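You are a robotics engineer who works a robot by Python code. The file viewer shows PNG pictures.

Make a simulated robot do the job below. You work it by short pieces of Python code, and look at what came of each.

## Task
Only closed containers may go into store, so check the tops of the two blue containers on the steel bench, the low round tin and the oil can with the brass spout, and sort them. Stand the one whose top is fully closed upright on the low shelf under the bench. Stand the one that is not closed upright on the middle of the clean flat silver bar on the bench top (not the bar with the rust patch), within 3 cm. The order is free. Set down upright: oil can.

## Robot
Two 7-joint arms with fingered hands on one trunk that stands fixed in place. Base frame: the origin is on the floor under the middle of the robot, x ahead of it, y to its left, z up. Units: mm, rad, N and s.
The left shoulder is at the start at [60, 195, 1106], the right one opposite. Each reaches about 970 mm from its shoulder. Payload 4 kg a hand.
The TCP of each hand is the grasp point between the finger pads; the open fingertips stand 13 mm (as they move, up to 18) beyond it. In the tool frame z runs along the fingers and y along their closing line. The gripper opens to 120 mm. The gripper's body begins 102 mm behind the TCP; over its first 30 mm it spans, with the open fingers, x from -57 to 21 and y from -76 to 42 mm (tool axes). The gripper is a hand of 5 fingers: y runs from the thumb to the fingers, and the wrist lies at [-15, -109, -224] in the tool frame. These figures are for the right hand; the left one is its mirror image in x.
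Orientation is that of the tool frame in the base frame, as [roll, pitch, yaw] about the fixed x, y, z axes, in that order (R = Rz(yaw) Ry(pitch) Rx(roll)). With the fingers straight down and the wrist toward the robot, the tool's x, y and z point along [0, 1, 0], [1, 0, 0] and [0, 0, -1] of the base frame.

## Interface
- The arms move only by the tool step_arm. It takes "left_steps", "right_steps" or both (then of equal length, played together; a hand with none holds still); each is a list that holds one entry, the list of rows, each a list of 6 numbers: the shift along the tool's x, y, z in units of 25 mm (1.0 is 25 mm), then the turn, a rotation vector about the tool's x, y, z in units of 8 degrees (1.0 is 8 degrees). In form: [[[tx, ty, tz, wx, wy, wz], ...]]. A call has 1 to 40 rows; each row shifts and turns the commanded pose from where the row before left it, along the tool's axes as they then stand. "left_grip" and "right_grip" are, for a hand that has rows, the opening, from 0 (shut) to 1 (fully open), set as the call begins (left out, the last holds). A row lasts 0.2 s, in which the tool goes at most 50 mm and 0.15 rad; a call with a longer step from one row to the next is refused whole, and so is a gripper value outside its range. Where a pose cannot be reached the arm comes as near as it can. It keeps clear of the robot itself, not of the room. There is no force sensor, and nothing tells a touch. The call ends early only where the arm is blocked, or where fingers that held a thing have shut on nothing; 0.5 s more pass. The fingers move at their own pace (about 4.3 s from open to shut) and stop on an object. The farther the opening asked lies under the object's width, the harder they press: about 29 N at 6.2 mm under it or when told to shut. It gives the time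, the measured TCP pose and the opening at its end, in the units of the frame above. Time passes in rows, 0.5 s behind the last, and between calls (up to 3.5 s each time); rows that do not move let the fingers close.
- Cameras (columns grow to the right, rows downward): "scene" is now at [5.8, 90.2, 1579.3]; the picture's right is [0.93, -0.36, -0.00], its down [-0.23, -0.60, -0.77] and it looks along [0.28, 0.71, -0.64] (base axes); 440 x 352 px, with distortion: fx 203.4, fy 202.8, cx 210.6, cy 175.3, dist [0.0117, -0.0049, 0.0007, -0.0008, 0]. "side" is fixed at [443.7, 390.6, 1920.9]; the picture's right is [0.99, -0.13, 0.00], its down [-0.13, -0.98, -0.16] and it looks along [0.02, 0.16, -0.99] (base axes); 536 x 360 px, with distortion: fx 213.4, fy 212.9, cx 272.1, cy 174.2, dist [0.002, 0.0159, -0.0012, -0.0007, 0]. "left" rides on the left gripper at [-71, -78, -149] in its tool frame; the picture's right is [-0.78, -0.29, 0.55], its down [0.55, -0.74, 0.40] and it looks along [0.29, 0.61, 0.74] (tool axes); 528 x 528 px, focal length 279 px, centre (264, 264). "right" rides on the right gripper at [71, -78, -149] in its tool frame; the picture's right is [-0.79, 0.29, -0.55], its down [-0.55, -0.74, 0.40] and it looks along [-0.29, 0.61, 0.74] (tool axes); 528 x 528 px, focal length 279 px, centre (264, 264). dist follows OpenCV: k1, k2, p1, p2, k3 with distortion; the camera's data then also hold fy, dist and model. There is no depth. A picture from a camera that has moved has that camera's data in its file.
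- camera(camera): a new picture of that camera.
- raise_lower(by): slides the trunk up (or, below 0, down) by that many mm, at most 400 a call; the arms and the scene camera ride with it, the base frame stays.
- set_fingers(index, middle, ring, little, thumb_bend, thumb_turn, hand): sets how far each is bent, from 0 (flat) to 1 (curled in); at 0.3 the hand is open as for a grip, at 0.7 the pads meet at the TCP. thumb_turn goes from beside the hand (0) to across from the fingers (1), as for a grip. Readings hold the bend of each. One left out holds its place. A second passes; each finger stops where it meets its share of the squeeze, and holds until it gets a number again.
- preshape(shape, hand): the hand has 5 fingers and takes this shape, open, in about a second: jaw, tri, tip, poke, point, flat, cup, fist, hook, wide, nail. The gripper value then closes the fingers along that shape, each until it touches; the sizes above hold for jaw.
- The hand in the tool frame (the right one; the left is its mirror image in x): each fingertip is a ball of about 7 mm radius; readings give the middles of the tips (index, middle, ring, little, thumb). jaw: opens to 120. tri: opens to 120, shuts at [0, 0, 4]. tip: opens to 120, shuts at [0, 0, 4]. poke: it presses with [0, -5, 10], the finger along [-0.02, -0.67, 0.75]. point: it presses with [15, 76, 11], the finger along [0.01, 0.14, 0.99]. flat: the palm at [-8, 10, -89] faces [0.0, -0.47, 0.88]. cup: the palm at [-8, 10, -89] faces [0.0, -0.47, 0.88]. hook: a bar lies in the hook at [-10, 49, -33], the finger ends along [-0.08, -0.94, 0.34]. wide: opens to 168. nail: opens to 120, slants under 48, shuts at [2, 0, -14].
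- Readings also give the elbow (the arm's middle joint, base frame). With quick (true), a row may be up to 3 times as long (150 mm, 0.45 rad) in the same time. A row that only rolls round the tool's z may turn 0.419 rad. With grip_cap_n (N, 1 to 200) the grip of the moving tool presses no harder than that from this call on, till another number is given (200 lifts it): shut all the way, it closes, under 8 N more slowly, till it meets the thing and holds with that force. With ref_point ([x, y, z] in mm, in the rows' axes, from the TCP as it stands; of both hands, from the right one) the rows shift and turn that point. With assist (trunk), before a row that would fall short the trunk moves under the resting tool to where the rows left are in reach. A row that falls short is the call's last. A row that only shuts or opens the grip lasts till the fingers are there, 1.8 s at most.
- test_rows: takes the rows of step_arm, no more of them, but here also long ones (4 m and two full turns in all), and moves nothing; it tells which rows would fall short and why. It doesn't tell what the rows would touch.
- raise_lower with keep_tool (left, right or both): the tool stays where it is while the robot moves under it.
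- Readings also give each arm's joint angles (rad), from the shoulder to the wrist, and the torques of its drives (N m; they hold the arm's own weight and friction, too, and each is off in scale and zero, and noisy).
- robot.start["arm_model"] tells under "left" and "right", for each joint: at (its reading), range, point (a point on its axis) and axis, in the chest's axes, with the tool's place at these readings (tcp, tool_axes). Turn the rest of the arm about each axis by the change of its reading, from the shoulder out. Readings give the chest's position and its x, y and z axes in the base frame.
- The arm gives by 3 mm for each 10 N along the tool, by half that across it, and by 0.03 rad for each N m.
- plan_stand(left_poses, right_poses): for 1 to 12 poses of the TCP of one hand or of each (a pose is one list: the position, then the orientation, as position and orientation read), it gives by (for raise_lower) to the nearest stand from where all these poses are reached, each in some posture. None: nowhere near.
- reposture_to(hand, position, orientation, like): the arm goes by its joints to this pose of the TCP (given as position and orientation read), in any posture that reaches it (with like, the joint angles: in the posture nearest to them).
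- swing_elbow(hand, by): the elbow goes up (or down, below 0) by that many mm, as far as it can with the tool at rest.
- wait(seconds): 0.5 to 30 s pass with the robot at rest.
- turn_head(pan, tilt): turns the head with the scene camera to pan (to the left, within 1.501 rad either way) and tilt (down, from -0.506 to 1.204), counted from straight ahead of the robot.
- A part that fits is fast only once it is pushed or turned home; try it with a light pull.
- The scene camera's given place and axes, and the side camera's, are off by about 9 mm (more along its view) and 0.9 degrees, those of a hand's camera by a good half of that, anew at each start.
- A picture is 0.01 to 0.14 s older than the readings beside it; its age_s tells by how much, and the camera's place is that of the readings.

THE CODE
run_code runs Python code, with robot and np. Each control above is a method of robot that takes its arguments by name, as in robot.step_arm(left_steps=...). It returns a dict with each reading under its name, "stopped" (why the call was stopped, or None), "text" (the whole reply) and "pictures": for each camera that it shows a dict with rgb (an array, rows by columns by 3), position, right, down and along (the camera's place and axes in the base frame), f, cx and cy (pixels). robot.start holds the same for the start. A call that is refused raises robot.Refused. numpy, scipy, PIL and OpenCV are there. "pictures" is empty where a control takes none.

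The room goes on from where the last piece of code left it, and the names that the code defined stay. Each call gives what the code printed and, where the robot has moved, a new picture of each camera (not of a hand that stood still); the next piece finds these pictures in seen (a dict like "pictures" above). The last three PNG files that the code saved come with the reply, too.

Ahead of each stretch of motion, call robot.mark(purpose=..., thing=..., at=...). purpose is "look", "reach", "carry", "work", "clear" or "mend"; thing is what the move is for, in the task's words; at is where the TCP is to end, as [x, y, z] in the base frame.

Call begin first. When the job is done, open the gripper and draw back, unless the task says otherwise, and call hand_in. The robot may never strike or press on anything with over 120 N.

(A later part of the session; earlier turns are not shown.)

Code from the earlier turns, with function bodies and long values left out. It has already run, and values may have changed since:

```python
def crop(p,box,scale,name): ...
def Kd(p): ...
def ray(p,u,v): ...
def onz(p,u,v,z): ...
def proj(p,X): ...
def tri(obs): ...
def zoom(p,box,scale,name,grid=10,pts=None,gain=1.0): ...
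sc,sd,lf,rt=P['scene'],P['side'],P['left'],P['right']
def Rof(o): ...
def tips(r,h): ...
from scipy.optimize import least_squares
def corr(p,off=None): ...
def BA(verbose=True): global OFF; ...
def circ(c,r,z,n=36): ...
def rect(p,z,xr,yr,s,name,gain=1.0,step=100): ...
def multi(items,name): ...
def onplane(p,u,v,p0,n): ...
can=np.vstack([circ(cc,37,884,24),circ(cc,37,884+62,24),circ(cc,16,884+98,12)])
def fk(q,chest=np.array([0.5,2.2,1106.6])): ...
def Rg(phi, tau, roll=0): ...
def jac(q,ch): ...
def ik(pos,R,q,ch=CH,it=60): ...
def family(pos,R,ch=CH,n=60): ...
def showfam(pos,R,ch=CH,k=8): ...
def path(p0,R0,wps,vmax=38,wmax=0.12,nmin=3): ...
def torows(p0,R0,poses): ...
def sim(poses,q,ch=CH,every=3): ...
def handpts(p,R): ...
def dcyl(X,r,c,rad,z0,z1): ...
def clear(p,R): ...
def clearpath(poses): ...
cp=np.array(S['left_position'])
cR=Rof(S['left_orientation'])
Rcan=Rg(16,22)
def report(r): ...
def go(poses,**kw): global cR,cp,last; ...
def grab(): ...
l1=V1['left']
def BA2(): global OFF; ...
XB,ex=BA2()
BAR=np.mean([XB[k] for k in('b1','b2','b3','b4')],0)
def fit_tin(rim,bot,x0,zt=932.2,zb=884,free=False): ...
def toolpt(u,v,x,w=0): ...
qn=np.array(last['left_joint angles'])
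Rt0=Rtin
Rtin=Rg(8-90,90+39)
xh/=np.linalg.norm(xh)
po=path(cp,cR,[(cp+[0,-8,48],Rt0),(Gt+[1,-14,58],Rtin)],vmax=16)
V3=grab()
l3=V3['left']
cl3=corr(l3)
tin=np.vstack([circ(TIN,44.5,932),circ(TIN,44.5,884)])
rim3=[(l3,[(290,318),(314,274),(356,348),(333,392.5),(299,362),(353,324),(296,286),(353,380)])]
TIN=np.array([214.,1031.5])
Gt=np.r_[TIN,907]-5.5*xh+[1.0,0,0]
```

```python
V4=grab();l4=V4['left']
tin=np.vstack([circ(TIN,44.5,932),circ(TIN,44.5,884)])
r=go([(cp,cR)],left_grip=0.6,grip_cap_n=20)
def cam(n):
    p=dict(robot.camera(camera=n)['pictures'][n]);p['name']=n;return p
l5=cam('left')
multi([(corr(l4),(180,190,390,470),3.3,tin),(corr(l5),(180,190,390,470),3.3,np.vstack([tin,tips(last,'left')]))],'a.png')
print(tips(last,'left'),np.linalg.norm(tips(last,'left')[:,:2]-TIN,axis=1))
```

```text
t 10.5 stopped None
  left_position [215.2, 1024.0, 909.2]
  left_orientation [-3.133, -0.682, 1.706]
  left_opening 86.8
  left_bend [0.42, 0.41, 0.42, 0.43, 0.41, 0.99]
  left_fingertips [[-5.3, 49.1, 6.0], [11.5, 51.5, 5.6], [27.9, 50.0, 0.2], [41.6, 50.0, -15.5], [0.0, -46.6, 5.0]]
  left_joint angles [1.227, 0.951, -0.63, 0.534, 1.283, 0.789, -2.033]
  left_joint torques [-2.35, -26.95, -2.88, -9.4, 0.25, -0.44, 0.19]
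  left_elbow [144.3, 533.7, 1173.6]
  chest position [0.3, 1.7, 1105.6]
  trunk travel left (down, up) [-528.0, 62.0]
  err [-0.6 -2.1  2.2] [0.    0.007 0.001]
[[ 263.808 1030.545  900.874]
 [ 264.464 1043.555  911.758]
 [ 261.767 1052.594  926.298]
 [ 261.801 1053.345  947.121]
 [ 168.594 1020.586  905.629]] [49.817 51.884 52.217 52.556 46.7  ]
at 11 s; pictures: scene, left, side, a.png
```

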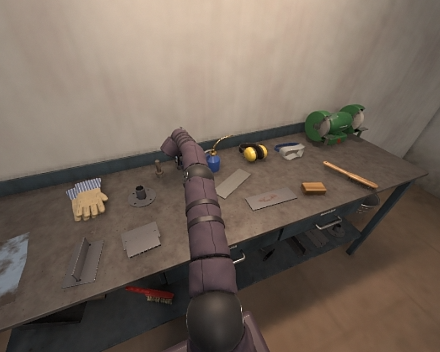

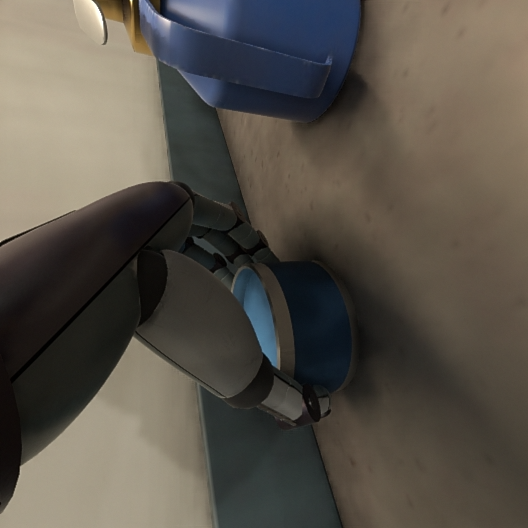

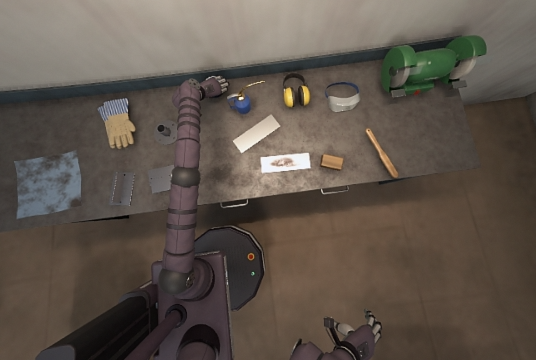

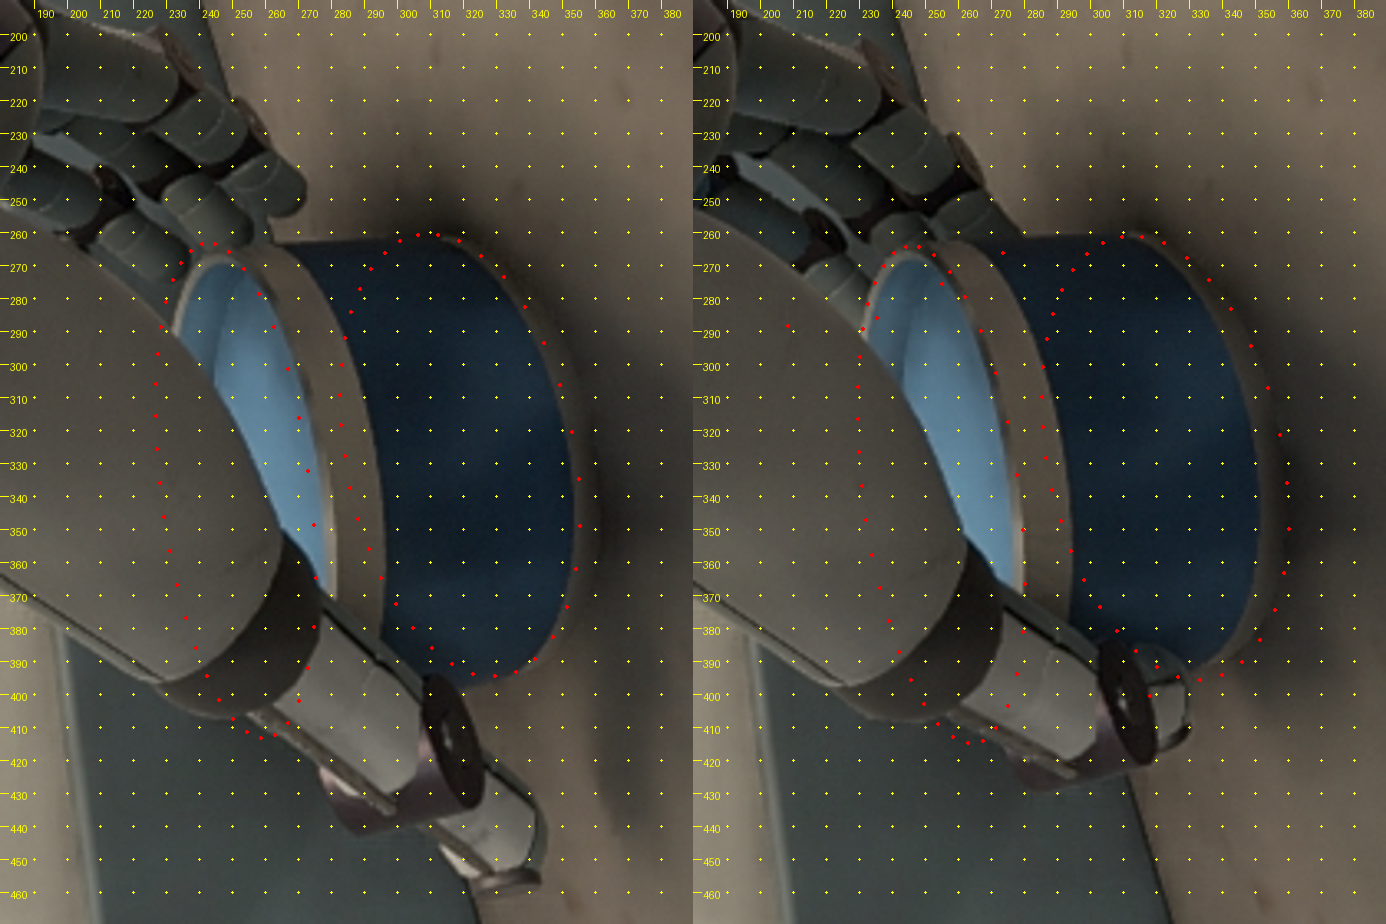

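```python
qn=np.array(last['left_joint angles'])
off_t=cR.T@(np.r_[215,1032,cp[2]]-cp);Gz=cp[2]
def fl(d):return {k:float(round(v,1)) for k,v in d.items()}
for azb in (0,15,30,50):
    Rbar=Rg(azb-90,129);Gb=np.r_[BAR[:2],Gz+3]-Rbar@off_t
    po3=path(cp,cR,[(cp+[-8,-15,35],cR),(np.array([170,930,958]),Rg(8-90,129)),(np.array([215,805,960]),Rg((8+azb)/2-90,129)),(Gb+[0,0,28],Rbar)],vmax=28)
    print(azb,fl(clearpath(po3)));q=sim(po3,qn,every=4)
    po4=path(Gb,Rbar,[(Gb+[0,-12,65],Rbar),(np.array([280,790,1030]),Rg(-10,70)),(np.array([234,883,981]),Rcan),(np.array([350,916,932]),Rcan)]);print(fl(clearpath(po4)));q=sim(po4,q,every=4)
```

```text
0 {'bolt': 34.8, 'tin': 4.1, 'can': 41.2, 'handle': 18.8, 'splash': 16.8, 'bench': 14.1}
0 [ 215. 1025.  913.] [ 1.24  0.97 -0.63  0.51  1.28  0.79 -2.02] 0.0 elb [ 140.  535. 1170.]
4 [179. 962. 955.] [ 1.14  0.65 -0.61  1.02  1.35  0.77 -2.32] 0.0 elb [ 140.  496. 1277.]
8 [186. 854. 960.] [ 1.02  0.35 -0.58  1.52  1.42  0.66 -2.65] 0.0 elb [ 121.  436. 1361.]
12 [240. 791. 959.] [ 0.9   0.23 -0.53  1.73  1.47  0.53 -2.78] 0.0 elb [ 113.  403. 1390.]
16 [340. 766. 946.] [ 0.78  0.28 -0.44  1.71  1.53  0.36 -2.78] 0.0 elb [ 140.  404. 1382.]
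19 [399. 763. 938.] [ 0.71  0.36 -0.41  1.63  1.5   0.28 -2.69] 0.0 elb [ 168.  410. 1368.]
{'bolt': 65.1, 'tin': 12.0, 'can': 11.2, 'handle': 7.9, 'splash': 84.9, 'bench': 7.7}
0 [399. 761. 918.] [ 0.76  0.39 -0.38  1.63  1.64  0.3  -2.85] 0.0 elb [ 170.  419. 1359.]
4 [395. 751. 990.] [ 0.45  0.26 -0.59  1.66  1.09  0.2  -2.02] 0.0 elb [ 159.  376. 1395.]
8 [ 366.  758. 1013.] [ 0.2   0.27 -0.93  1.64  0.93  0.26 -1.37] 0.0 elb [ 168.  359. 1402.]
12 [ 324.  770. 1025.] [ 0.14  0.32 -1.15  1.6   0.93  0.4  -0.92] 0.0 elb [ 177.  357. 1400.]
16 [ 286.  786. 1030.] [ 0.24  0.39 -1.24  1.53  1.    0.57 -0.53] 0.0 elb [ 191.  371. 1386.]
20 [ 257.  818. 1021.] [ 0.65  0.34 -0.99  1.55  1.48  0.65 -0.71] 0.0 elb [ 150.  408. 1376.]
24 [236. 870. 991.] [ 1.    0.52 -0.84  1.54  2.1   0.91 -0.87] 0.0 elb [ 143.  466. 1320.]
28 [314. 909. 945.] [ 1.    0.71 -0.74  1.39  2.37  0.85 -0.89] 0.0 elb [ 173.  493. 1264.]
30 [350. 916. 932.] [ 0.98  0.76 -0.72  1.33  2.41  0.79 -0.9 ] 0.0 elb [ 186.  495. 1248.]
15 {'bolt': 34.7, 'tin': 4.1, 'can': 41.2, 'handle': 18.8, 'splash': 16.8, 'bench': 14.2}
0 [ 215. 1025.  913.] [ 1.24  0.97 -0.63  0.51  1.28  0.79 -2.02] 0.0 elb [ 140.  535. 1170.]
4 [179. 961. 955.] [ 1.14  0.65 -0.61  1.02  1.35  0.77 -2.32] 0.0 elb [ 139.  496. 1278.]
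8 [186. 853. 960.] [ 0.99  0.34 -0.59  1.55  1.44  0.59 -2.62] 0.0 elb [ 123.  431. 1364.]
12 [241. 790. 959.] [ 0.86  0.21 -0.52  1.77  1.58  0.36 -2.77] 0.0 elb [ 113.  396. 1394.]
16 [342. 766. 946.] [ 0.72  0.27 -0.47  1.74  1.9   0.16 -2.99] 0.0 elb [ 144.  400. 1384.]
19 [401. 763. 938.] [ 0.58  0.38 -0.53  1.65  2.02  0.09 -3.  ] 0.0 elb [ 182.  401. 1369.]
{'bolt': 64.7, 'tin': 12.0, 'can': 11.2, 'handle': 7.9, 'splash': 84.9, 'bench': 7.7}
0 [401. 761. 918.] [ 0.45  0.45 -0.73  1.66  2.1   0.19 -3.  ] 0.0 elb [ 210.  394. 1359.]
4 [396. 752. 991.] [ 1.36  0.25  0.42  1.64  2.01 -0.18 -3.  ] 0.0 elb [ 100.  418. 1380.]
8 [ 361.  760. 1014.] [ 1.9   0.27  0.91  1.63  2.32 -0.26 -3.  ] 0.0 elb [  50.  422. 1379.]
12 [ 313.  774. 1027.] [ 2.25  0.33  1.15  1.64  2.62 -0.31 -2.98] 0.0 elb [   5.  422. 1374.]
16 [ 277.  792. 1030.] [ 2.25  1.22  2.06  1.5   1.43 -1.12 -2.26] 0.003 elb [-119.  500. 1144.]
20 [ 249.  834. 1013.] [ 2.25  1.61  2.27  1.56  1.21 -1.01 -2.14] 0.0 elb [-140.  474. 1016.]
24 [234. 882. 982.] [ 2.22  1.87  2.32  1.52  1.11 -0.7  -2.  ] 0.0 elb [-125.  441.  931.]
28 [341. 914. 935.] [ 1.97  1.85  2.28  1.32  0.9  -0.59 -1.88] 0.0 elb [-50. 479. 925.]
29 [350. 916. 932.] [ 1.95  1.85  2.28  1.31  0.88 -0.58 -1.88] 0.0 elb [-43. 482. 925.]
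30 {'bolt': 34.6, 'tin': 4.1, 'can': 41.2, 'handle': 18.8, 'splash': 16.8, 'bench': 14.2}
0 [ 215. 1025.  913.] [ 1.24  0.97 -0.63  0.51  1.28  0.79 -2.02] 0.0 elb [ 140.  535. 1170.]
4 [179. 961. 955.] [ 1.14  0.65 -0.61  1.02  1.35  0.77 -2.32] 0.0 elb [ 139.  496. 1278.]
8 [187. 852. 960.] [ 0.95  0.33 -0.59  1.57  1.46  0.51 -2.59] 0.0 elb [ 124.  427. 1368.]
12 [241. 790. 959.] [ 0.81  0.2  -0.53  1.78  1.78  0.2  -2.86] 0.0 elb [ 115.  393. 1396.]
16 [343. 766. 946.] [ 0.25  0.41 -1.    1.75  2.26  0.11 -3.  ] 0.0 elb [ 204.  369. 1380.]
19 [402. 763. 938.] [ 0.22  0.53 -0.97  1.63  2.36  0.   -2.96] 0.0 elb [ 244.  364. 1359.]
{'bolt': 65.0, 'tin': 12.0, 'can': 11.2, 'handle': 7.9, 'splash': 84.9, 'bench': 7.7}
0 [402. 762. 918.] [ 0.2   0.59 -1.02  1.64  2.38  0.05 -2.92] 0.0 elb [ 262.  361. 1347.]
4 [395. 753. 993.] [ 0.36  0.3  -0.73  1.63  2.42 -0.17 -3.  ] 0.0 elb [ 174.  374. 1391.]
8 [ 350.  763. 1018.] [ 1.39  0.18  0.28  1.64  2.62 -0.26 -3.  ] 0.0 elb [  87.  400. 1395.]
12 [ 297.  781. 1029.] [ 2.25  0.29  1.06  1.65  2.84 -0.32 -3.  ] 0.0 elb [  10.  416. 1381.]
16 [ 264.  808. 1025.] [ 2.25  1.43  2.19  1.54  1.29 -1.11 -2.2 ] 0.0 elb [-134.  491. 1077.]
20 [239. 858. 999.] [ 2.25  1.74  2.29  1.54  1.17 -0.87 -2.08] 0.0 elb [-138.  458.  974.]
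24 [273. 900. 959.] [ 2.12  1.87  2.3   1.43  1.04 -0.64 -1.97] 0.0 elb [-97. 458. 927.]
27 [350. 916. 932.] [ 1.95  1.85  2.28  1.31  0.88 -0.58 -1.88] 0.0 elb [-43. 482. 925.]
50 {'bolt': 34.6, 'tin': 4.1, 'can': 38.7, 'handle': 18.8, 'splash': 16.8, 'bench': 14.2}
0 [ 215. 1025.  913.] [ 1.24  0.97 -0.63  0.51  1.28  0.79 -2.02] 0.0 elb [ 140.  535. 1171.]
4 [178. 961. 956.] [ 1.14  0.64 -0.61  1.03  1.35  0.77 -2.32] 0.0 elb [ 139.  495. 1278.]
8 [187. 851. 960.] [ 0.91  0.31 -0.6   1.59  1.48  0.4  -2.55] 0.0 elb [ 128.  422. 1371.]
12 [242. 791. 959.] [ 0.4   0.29 -0.98  1.8   2.18  0.13 -3.  ] 0.0 elb [ 157.  380. 1394.]
16 [344. 768. 946.] [ 0.09  0.58 -1.21  1.68  2.52 -0.09 -2.89] 0.0 elb [ 261.  343. 1359.]
19 [404. 765. 938.] [ 0.11  0.71 -1.15  1.5   2.64 -0.27 -2.85] 0.0 elb [ 297.  339. 1328.]
{'bolt': 65.2, 'tin': 12.0, 'can': 11.2, 'handle': 7.9, 'splash': 84.9, 'bench': 7.7}
0 [404. 763. 918.] [ 0.12  0.76 -1.15  1.51  2.65 -0.24 -2.82] 0.0 elb [ 307.  339. 1317.]
4 [393. 755. 995.] [ 0.1   0.48 -1.1   1.55  2.71 -0.34 -2.9 ] 0.0 elb [ 232.  347. 1377.]
8 [ 334.  769. 1022.] [ 0.89  0.17 -0.32  1.63  2.86 -0.32 -2.98] 0.0 elb [ 109.  388. 1401.]
12 [ 280.  790. 1030.] [ 2.25  1.15  2.01  1.48  1.48 -1.1  -2.28] 0.009 elb [-112.  500. 1164.]
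16 [ 250.  831. 1015.] [ 2.25  1.59  2.27  1.56  1.22 -1.03 -2.15] 0.0 elb [-140.  476. 1022.]
20 [234. 881. 983.] [ 2.22  1.87  2.32  1.52  1.11 -0.71 -2.01] 0.0 elb [-126.  442.  934.]
24 [341. 914. 935.] [ 1.97  1.85  2.28  1.32  0.9  -0.59 -1.89] 0.0 elb [-50. 479. 925.]
25 [350. 916. 932.] [ 1.95  1.85  2.28  1.31  0.88 -0.58 -1.88] 0.0 elb [-43. 482. 925.]
at 11 s; pictures: none, as the robot has not moved
```

```python
for azb in (-25,-15):
    Rbar=Rg(azb-90,129);Gb=np.r_[BAR[:2],Gz+3]-Rbar@off_t
    po3=path(cp,cR,[(cp+[-8,-15,35],cR),(np.array([168,930,958]),Rg(4-90,129)),(np.array([212,802,960]),Rg((azb)*.6-90,129)),(Gb+[0,0,25],Rbar)],vmax=28)
    print(azb,fl(clearpath(po3)));q=sim(po3,qn,every=4)
    po4=path(Gb,Rbar,[(Gb+[0,-12,65],Rbar),(np.array([280,790,1030]),Rg(-10,70)),(np.array([234,883,981]),Rcan),(np.array([350,916,932]),Rcan)]);print(fl(clearpath(po4)));q=sim(po4,q,every=4)
print(min(np.linalg.norm((p+R@off_t)[:2]-[290,908]) for p,R in po3)-45-12,min(np.linalg.norm((p+R@off_t)[:2]-[350,918]) for p,R in po3)-45-38)
print(robot.test_rows(left_steps=[torows(cp,cR,po3+[(Gb,Rbar)])])['text'])
```

```text
-25 {'bolt': 32.3, 'tin': 4.1, 'can': 41.3, 'handle': 21.8, 'splash': 16.8, 'bench': 14.2}
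0 [ 215. 1025.  913.] [ 1.24  0.97 -0.63  0.51  1.28  0.79 -2.02] 0.0 elb [ 140.  535. 1171.]
4 [177. 961. 955.] [ 1.16  0.66 -0.6   1.    1.35  0.82 -2.35] 0.0 elb [ 135.  499. 1274.]
8 [183. 852. 960.] [ 1.11  0.4  -0.56  1.44  1.37  0.89 -2.73] 0.0 elb [ 116.  450. 1347.]
12 [236. 789. 959.] [ 1.03  0.31 -0.52  1.6   1.31  0.91 -2.86] 0.0 elb [ 115.  427. 1370.]
16 [337. 766. 945.] [ 0.89  0.35 -0.45  1.58  1.3   0.79 -2.83] 0.0 elb [ 143.  426. 1363.]
19 [397. 763. 935.] [ 0.83  0.42 -0.42  1.49  1.28  0.75 -2.77] 0.0 elb [ 167.  432. 1348.]
{'bolt': 65.1, 'tin': 12.0, 'can': 11.2, 'handle': 7.9, 'splash': 84.9, 'bench': 7.7}
0 [397. 762. 918.] [ 0.85  0.45 -0.41  1.5   1.32  0.74 -2.82] 0.0 elb [ 170.  438. 1340.]
4 [394. 752. 988.] [ 0.73  0.29 -0.47  1.55  1.21  0.66 -2.47] 0.0 elb [ 148.  403. 1380.]
8 [ 374.  756. 1009.] [ 0.67  0.23 -0.53  1.58  1.19  0.54 -2.02] 0.0 elb [ 136.  390. 1393.]
12 [ 343.  764. 1022.] [ 0.59  0.2  -0.63  1.6   1.06  0.44 -1.47] 0.0 elb [ 129.  380. 1402.]
16 [ 308.  776. 1028.] [ 0.46  0.21 -0.81  1.59  0.87  0.41 -0.85] 0.0 elb [ 135.  376. 1403.]
20 [ 279.  791. 1030.] [ 0.4   0.29 -1.    1.54  0.8   0.5  -0.32] 0.0 elb [ 157.  380. 1394.]
24 [ 251.  830. 1015.] [ 0.92  0.32 -0.71  1.55  1.58  0.64 -0.79] 0.0 elb [ 123.  423. 1372.]
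28 [234. 881. 983.] [ 1.18  0.53 -0.62  1.53  2.18  0.91 -0.93] 0.0 elb [ 118.  479. 1312.]
32 [341. 914. 935.] [ 1.09  0.71 -0.55  1.34  2.36  0.75 -0.98] 0.0 elb [ 159.  500. 1258.]
33 [350. 916. 932.] [ 1.08  0.72 -0.55  1.32  2.37  0.74 -0.99] 0.0 elb [ 163.  501. 1254.]
-15 {'bolt': 32.3, 'tin': 4.1, 'can': 41.3, 'handle': 21.7, 'splash': 16.8, 'bench': 14.2}
0 [ 215. 1025.  913.] [ 1.24  0.97 -0.63  0.51  1.28  0.79 -2.02] 0.0 elb [ 140.  535. 1171.]
4 [177. 961. 955.] [ 1.16  0.65 -0.6   1.    1.35  0.82 -2.35] 0.0 elb [ 135.  499. 1274.]
8 [184. 852. 960.] [ 1.08  0.38 -0.57  1.47  1.38  0.83 -2.71] 0.0 elb [ 117.  446. 1352.]
12 [236. 789. 959.] [ 0.99  0.27 -0.52  1.65  1.36  0.78 -2.83] 0.0 elb [ 113.  417. 1379.]
16 [338. 766. 945.] [ 0.85  0.31 -0.45  1.64  1.37  0.63 -2.8 ] 0.0 elb [ 140.  416. 1373.]
19 [398. 763. 935.] [ 0.78  0.39 -0.42  1.56  1.36  0.56 -2.73] 0.0 elb [ 166.  422. 1358.]
{'bolt': 65.0, 'tin': 12.0, 'can': 11.2, 'handle': 7.9, 'splash': 84.9, 'bench': 7.7}
0 [398. 761. 918.] [ 0.81  0.42 -0.4   1.57  1.42  0.56 -2.8 ] 0.0 elb [ 169.  429. 1351.]
4 [394. 751. 989.] [ 0.66  0.26 -0.48  1.61  1.21  0.47 -2.36] 0.0 elb [ 147.  393. 1388.]
8 [ 372.  756. 1010.] [ 0.56  0.22 -0.58  1.62  1.1   0.38 -1.81] 0.0 elb [ 138.  380. 1399.]
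12 [ 337.  766. 1023.] [ 0.43  0.2  -0.76  1.62  0.92  0.36 -1.21] 0.0 elb [ 137.  372. 1404.]
16 [ 300.  779. 1029.] [ 0.34  0.25 -0.97  1.58  0.83  0.42 -0.66] 0.0 elb [ 150.  372. 1401.]
20 [ 272.  798. 1028.] [ 0.5   0.28 -0.96  1.55  1.02  0.51 -0.46] 0.0 elb [ 147.  387. 1392.]
24 [ 244.  844. 1007.] [ 0.97  0.38 -0.74  1.54  1.78  0.73 -0.85] 0.0 elb [ 127.  438. 1356.]
28 [243. 891. 972.] [ 1.15  0.58 -0.65  1.5   2.23  0.92 -0.91] 0.0 elb [ 128.  487. 1297.]
32 [350. 916. 932.] [ 1.06  0.73 -0.59  1.32  2.38  0.75 -0.97] 0.0 elb [ 169.  499. 1253.]
59.87667414939099 63.8929610206296
every row is in reach
left fingertips at the last pose, as now bent (base frame): [[443.0, 748.0, 904.0], [448.0, 760.0, 914.0], [450.0, 770.0, 929.0], [450.0, 771.0, 949.0], [351.0, 777.0, 908.0]]
at 11 s; pictures: scene, side
```

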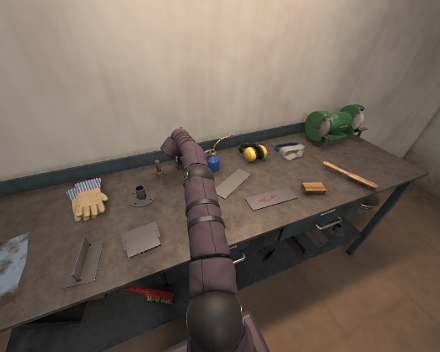

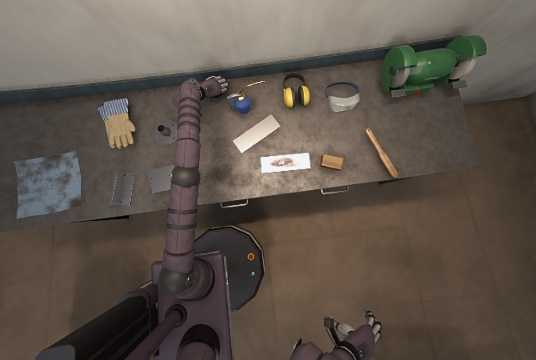

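```python
robot.mark(purpose='carry',thing='low round tin',at=[float(v) for v in Gb.round()])
r=go(path(cp,cR,[(cp+[-8,-16,30],cR)],vmax=14))
l6=cam('left')
multi([(corr(l5),(180,190,390,470),3.3,None),(corr(l6),(180,190,390,470),3.3,None)],'a.png')
```

```text
t 11.9 stopped None
  left_position [207.0, 1010.2, 937.9]
  left_orientation [-3.137, -0.684, 1.707]
  left_opening 86.2
  left_bend [0.42, 0.41, 0.42, 0.44, 0.41, 0.99]
  left_fingertips [[-5.3, 49.1, 6.0], [11.7, 49.9, 4.9], [26.7, 48.4, 0.2], [41.9, 48.7, -15.2], [-0.2, -47.7, 5.1]]
  left_joint angles [1.19, 0.838, -0.627, 0.684, 1.283, 0.796, -2.098]
  left_joint torques [-1.56, -28.24, -3.34, -10.42, 0.27, -0.44, 0.07]
  left_elbow [145.0, 524.4, 1212.4]
  chest position [0.4, 2.0, 1105.6]
  trunk travel left (down, up) [-528.0, 62.0]
  err [-0.8  0.1  0.9] [ 0.003  0.004 -0.001]
at 12 s; pictures: scene, left, side, a.png
```

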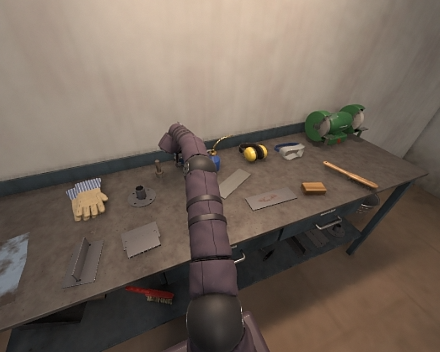

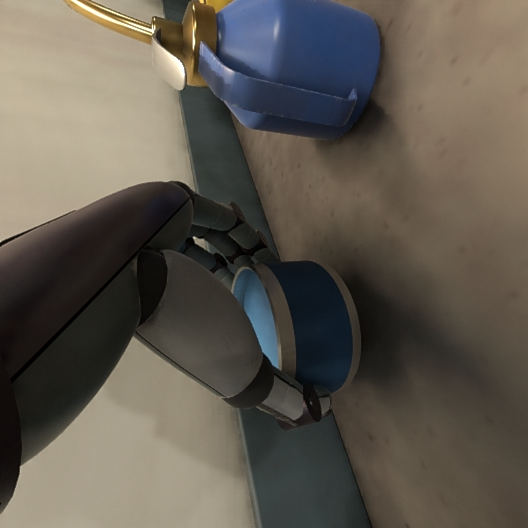

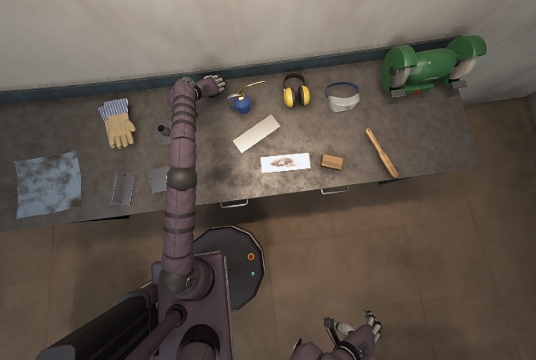

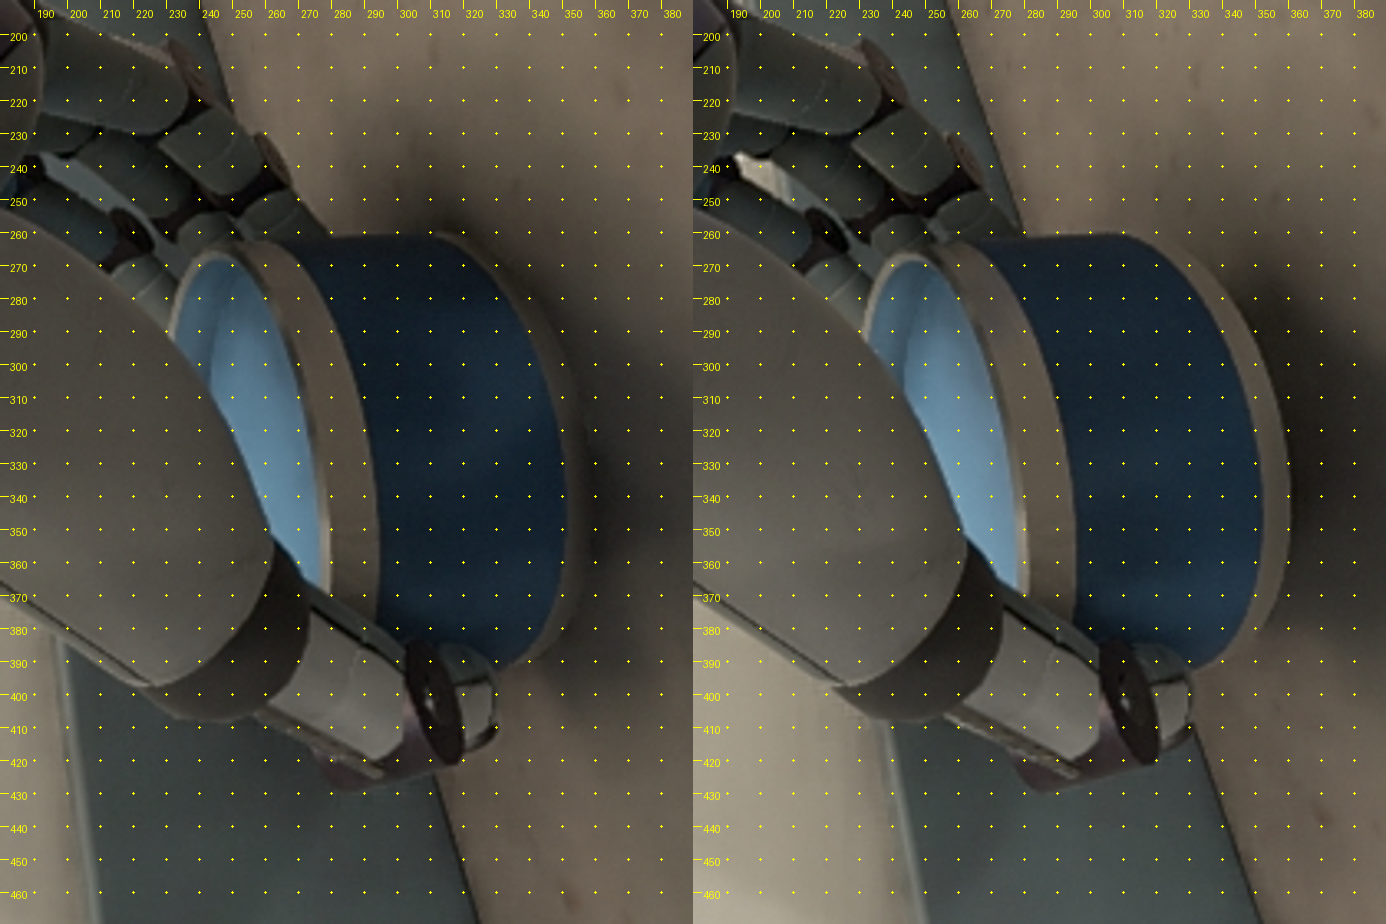

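```python
po3=path(cp,cR,[(np.array([168,930,956]),Rg(4-90,129)),(np.array([212,802,958]),Rg(-9-90,129)),(Gb+[0,0,22],Rbar)],vmax=28)
print(fl(clearpath(po3)))
r=go(po3)
l7=cam('left');s7=cam('side')
bar=np.array([XB[k] for k in('b1','b2','b3','b4')]+[BAR])
multi([(corr(l7),(150,100,480,528),2,bar),(corr(s7),(215,90,305,170),8,bar)],'a.png')
```

```text
{'bolt': 29.7, 'tin': 5.7, 'can': 42.3, 'handle': 21.8, 'splash': 36.0, 'bench': 33.3}
t 16.1 stopped None
  left_position [393.1, 761.9, 932.9]
  left_orientation [-3.133, -0.683, 1.308]
  left_opening 83.8
  left_bend [0.42, 0.41, 0.42, 0.44, 0.43, 0.99]
  left_fingertips [[-5.3, 49.1, 6.0], [11.7, 49.9, 4.9], [28.1, 48.6, 0.3], [41.9, 48.7, -15.2], [0.2, -48.2, 3.8]]
  left_joint angles [0.78, 0.374, -0.422, 1.583, 1.368, 0.555, -2.752]
  left_joint torques [-3.09, -20.09, 0.34, -9.7, 0.77, 0.45, 0.05]
  left_elbow [159.8, 416.0, 1362.2]
  chest position [1.8, 2.4, 1106.3]
  trunk travel left (down, up) [-528.0, 62.0]
  err [-4.4 -0.9  0.9] [0.004 0.006 0.004]
at 16 s; pictures: scene, left, side, a.png
```

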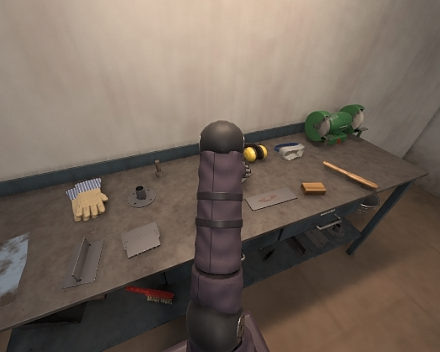

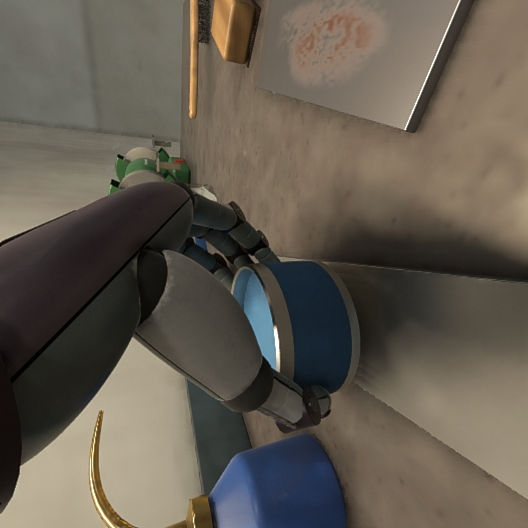

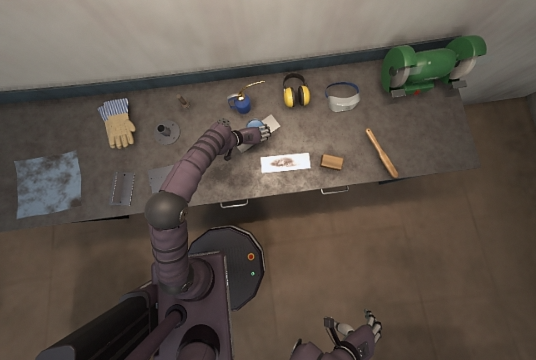

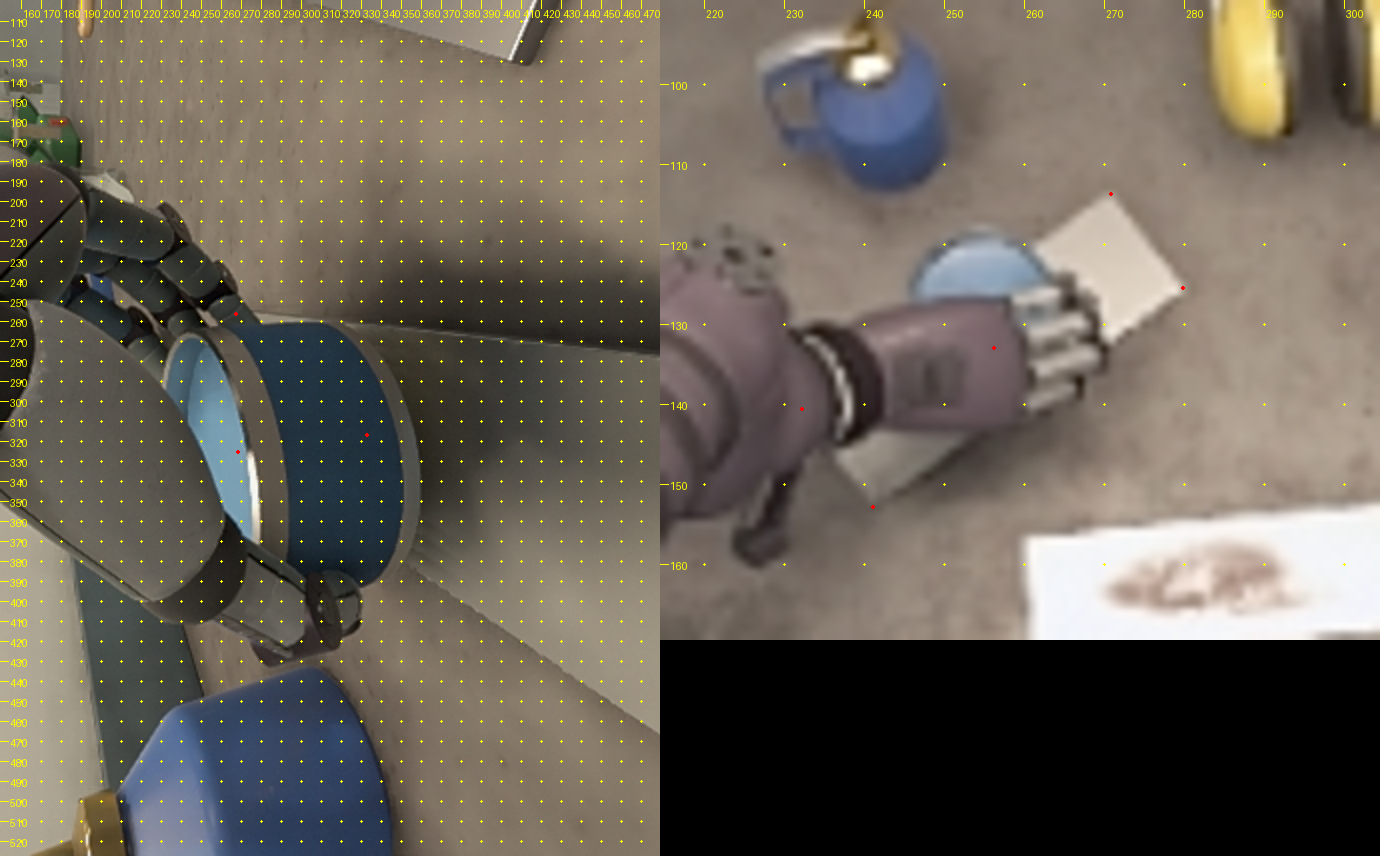

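```python
c7=corr(l7)
ud=(XB['b3']-XB['b2']+XB['b4']-XB['b1']);ud/=np.linalg.norm(ud);vd=np.array([-ud[1],ud[0],0])
for z in (884,886.5,889):
    print(z,[round(float((onz(c7,u,v,z)-BAR)@vd),1) for u,v in [(350,263),(479,276),(370,393),(479,466)]], onz(c7,405.5,129.5,z),XB['r1'])
a=onz(c7,405.5,129.5,886.5);o,rr=ray(c7,415.5,131.5);t=((a-o)[:2]@rr[:2])/(rr[:2]@rr[:2]);print('thick',a-(o+t*rr))
print('bar width',np.linalg.norm(XB['b1']-XB['b2']),np.linalg.norm(XB['b3']-XB['b4']))
pm=np.array(last['left_position']);Rm=Rof(last['left_orientation'])
offm=Rof([-3.133,-0.682,1.706]).T@(np.array([215.5,1031.5,883.6])-[215.2,1024,909.2])
print('tin bottom centre',pm+Rm@offm,BAR)
```

```text
884 [-40.5, -40.2, 40.5, 40.5] [403.347 642.93  884.   ] [404.195 643.674 886.622]
886.5 [-40.8, -40.5, 38.6, 38.6] [400.898 642.877 886.5  ] [404.195 643.674 886.622]
889 [-41.1, -40.8, 36.7, 36.7] [398.449 642.824 889.   ] [404.195 643.674 886.622]
thick [ 0.001 -0.03   7.093]
bar width 77.665271075925 78.10321154840908
tin bottom centre [396.29  768.722 907.307] [399.135 768.6   886.545]
at 16 s; pictures: none, as the robot has not moved
```

```python
r=go(path(cp,cR,[(cp+[3,-1.3,-20],cR)],vmax=7))
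l8=cam('left')
multi([(corr(l7),(200,220,420,450),3.3,None),(corr(l8),(200,220,420,450),3.3,None)],'a.png')
pm=np.array(last['left_position']);Rm=Rof(last['left_orientation']);print('tin bottom centre',pm+Rm@offm,BAR)
```

```text
t 17.4 stopped None
  left_position [398.1, 759.9, 916.8]
  left_orientation [-3.139, -0.687, 1.312]
  left_opening 82.8
  left_bend [0.43, 0.41, 0.42, 0.44, 0.43, 1.0]
  left_fingertips [[-6.3, 48.0, 5.0], [11.4, 50.6, 3.7], [28.1, 48.6, 0.3], [41.9, 48.7, -15.2], [1.1, -47.6, 4.2]]
  left_joint angles [0.806, 0.407, -0.401, 1.583, 1.436, 0.552, -2.826]
  left_joint torques [-3.45, -16.25, 1.1, -6.75, 0.56, 0.78, 0.17]
  left_elbow [168.9, 427.1, 1351.4]
  chest position [1.3, 2.0, 1106.4]
  trunk travel left (down, up) [-528.0, 62.0]
  err [-2.4 -1.6  4.8] [0.007 0.    0.005]
tin bottom centre [401.43  766.791 891.244] [399.135 768.6   886.545]
at 17 s; pictures: scene, left, side, a.png
```

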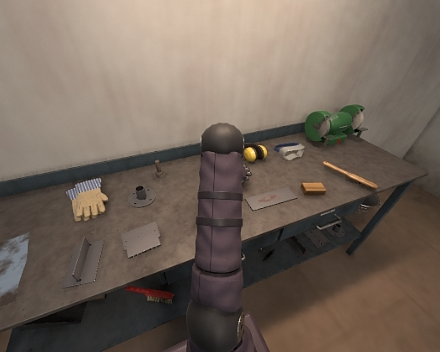

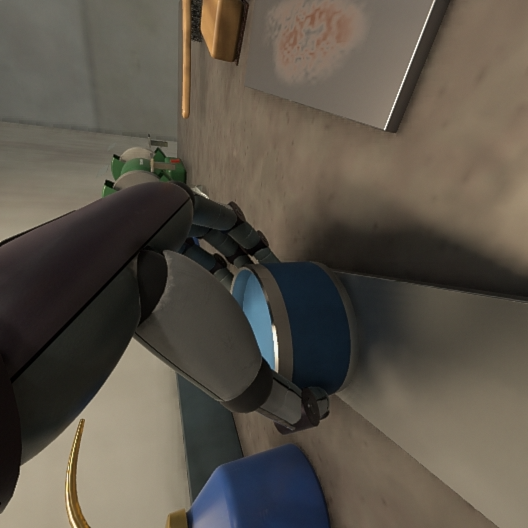

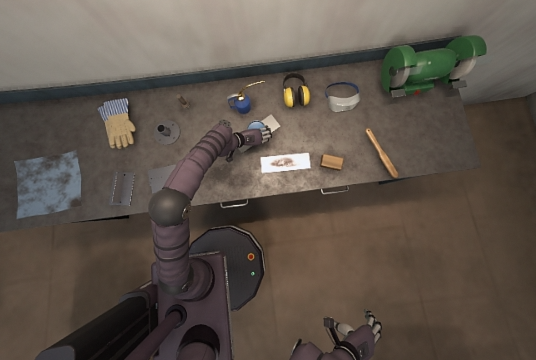

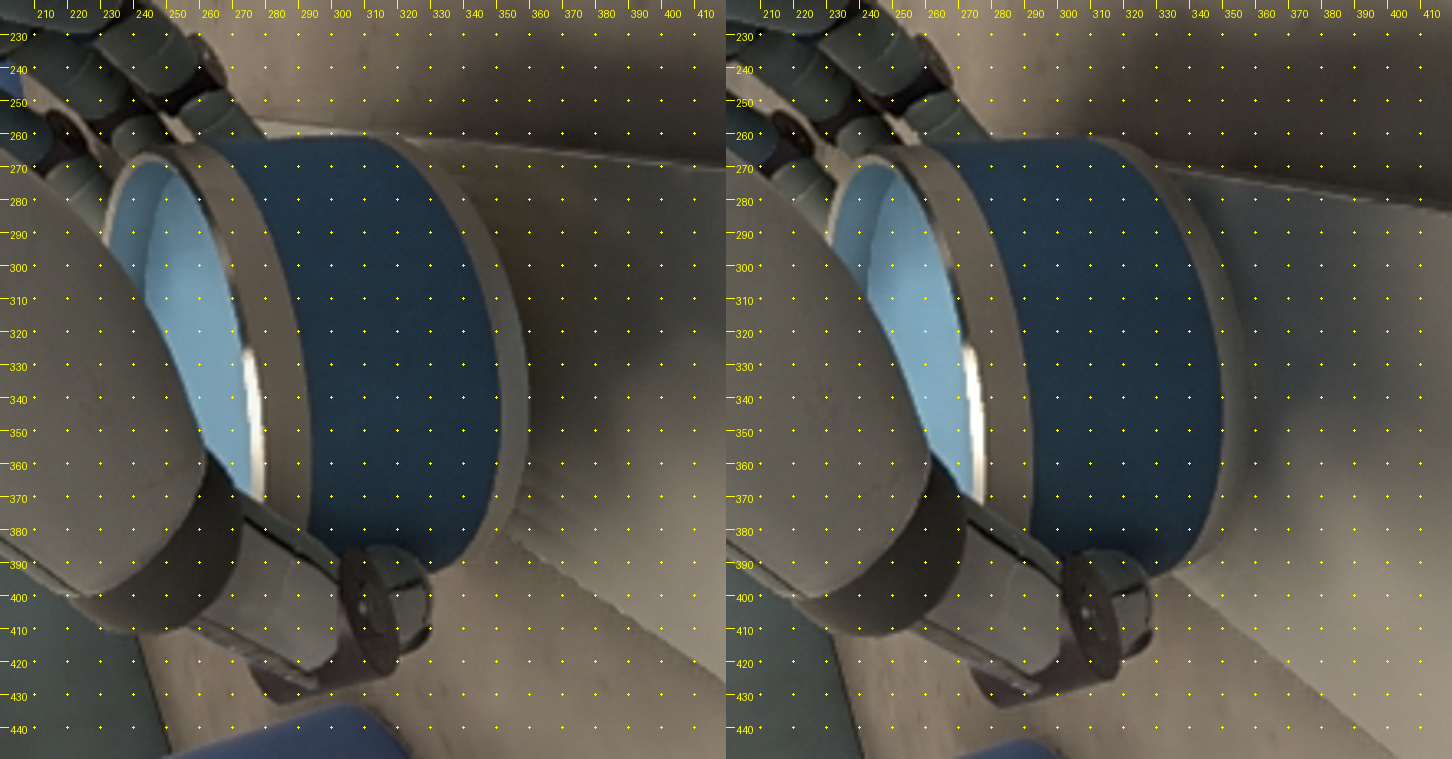

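```python
SIL=[(l3,[(335,9),(400,34),(298,143.3),(355,151.3)]),(l1,[(370,15),(415,50.5),(312,124),(355,142)]),(l7,[(250,449),(295,435.5)]),(lf,[(170,383)])]
def fitcan(SIL,x0):
    def res(x):
        e=[]
        for p,L in SIL:
            for u,v in L:
                o,rr=ray(corr(p),u,v);d=rr[:2]/np.linalg.norm(rr[:2]);w=x[:2]-o[:2];e.append(abs(d[0]*w[1]-d[1]*w[0])-x[2])
        return e
    s=least_squares(res,x0);print(s.x,np.round(s.fun,1));return s.x
CN=fitcan(SIL,[350,918,37])
def oncyl(p,u,v,c,rad):
    o,rr=ray(corr(p),u,v);w=o[:2]-c[:2];a=rr[:2]@rr[:2];b=w@rr[:2];D=b*b-a*(w@w-rad*rad);X=o+rr*(-b-np.sqrt(max(D,0)))/a
    return X.round(1),round(np.degrees(np.arctan2(*(X[:2]-c[:2])[::-1]))%360,1)
print('shoulder',oncyl(l3,332,50,CN,CN[2]),oncyl(l1,364,50,CN,CN[2]),'bottom',oncyl(l3,419.5,65,CN,CN[2]-1),oncyl(l1,421,100,CN,CN[2]-1))
for o in ([(l3,400,119),(l1,398.5,128),(lf,189,391.5)],[(l3,384,143),(l1,380,144.5)],[(l3,256,63.5),(l1,299,47.5),(lf,147.5,364)],[(l7,101,411),(sd,264.4,80.8),(sc,232,135.3)],[(l3,251,105),(l1,293,86),(lf,140.5,391)]):
    X,e=tri([(corr(p),u,v) for p,u,v in o]);d=X[:2]-CN[:2];print(X.round(1),e,np.linalg.norm(d),np.degrees(np.arctan2(d[1],d[0]))%360)
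print('handle top corner',oncyl(l3,296,96,CN,62),oncyl(l3,288,127,CN,62),oncyl(l3,400,119,CN,62),oncyl(l3,384,143,CN,62))
```

```text
[351.359 921.115  38.365] [ 0.3 -0.1  0.5  0.5  0.1  0.6  0.7 -0.2 -0.2 -0.7 -1.6]
shoulder (array([324.3, 893.9, 947.7]), np.float64(225.2)) (array([326.8, 891.6, 948.7]), np.float64(230.3)) bottom (array([330.8, 889.9, 879.3]), np.float64(236.7)) (array([323.9, 895.8, 878.6]), np.float64(222.7))
[291.7 907.2 907.4] [array([-0.4, -1. ]), array([-0.2,  0.9]), array([0.1, 0. ])] 61.25521997320598 193.1548639185191
[304.  929.9 893.4] [array([-0.3,  0.3]), array([ 0.3, -0.2])] 48.14561687675423 169.5312106624173
[334.3 912.7 985.4] [array([-1.8,  0.7]), array([-0.7,  0.1]), array([ 1., -0.])] 18.99374109866814 206.19313783312123
[ 469.5  934.  1058.9] [array([0.3, 2. ]), array([-0. ,  0.1]), array([ 0.4, -0.1])] 118.8812028433807 6.223063981354869
[289.9 914.1 998.5] [array([-1.7, -0.8]), array([-1.1,  1.4]), array([ 0.9, -0.1])] 61.8305211283715 186.50172283100997
handle top corner (array([291. , 906.9, 976.2]), np.float64(193.3)) (array([289.4, 921.6, 975.2]), np.float64(179.5)) (array([290.9, 907.3, 907.5]), np.float64(192.9)) (array([289.4, 921.9, 908.7]), np.float64(179.3))
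at 17 s; pictures: none, as the robot has not moved
```

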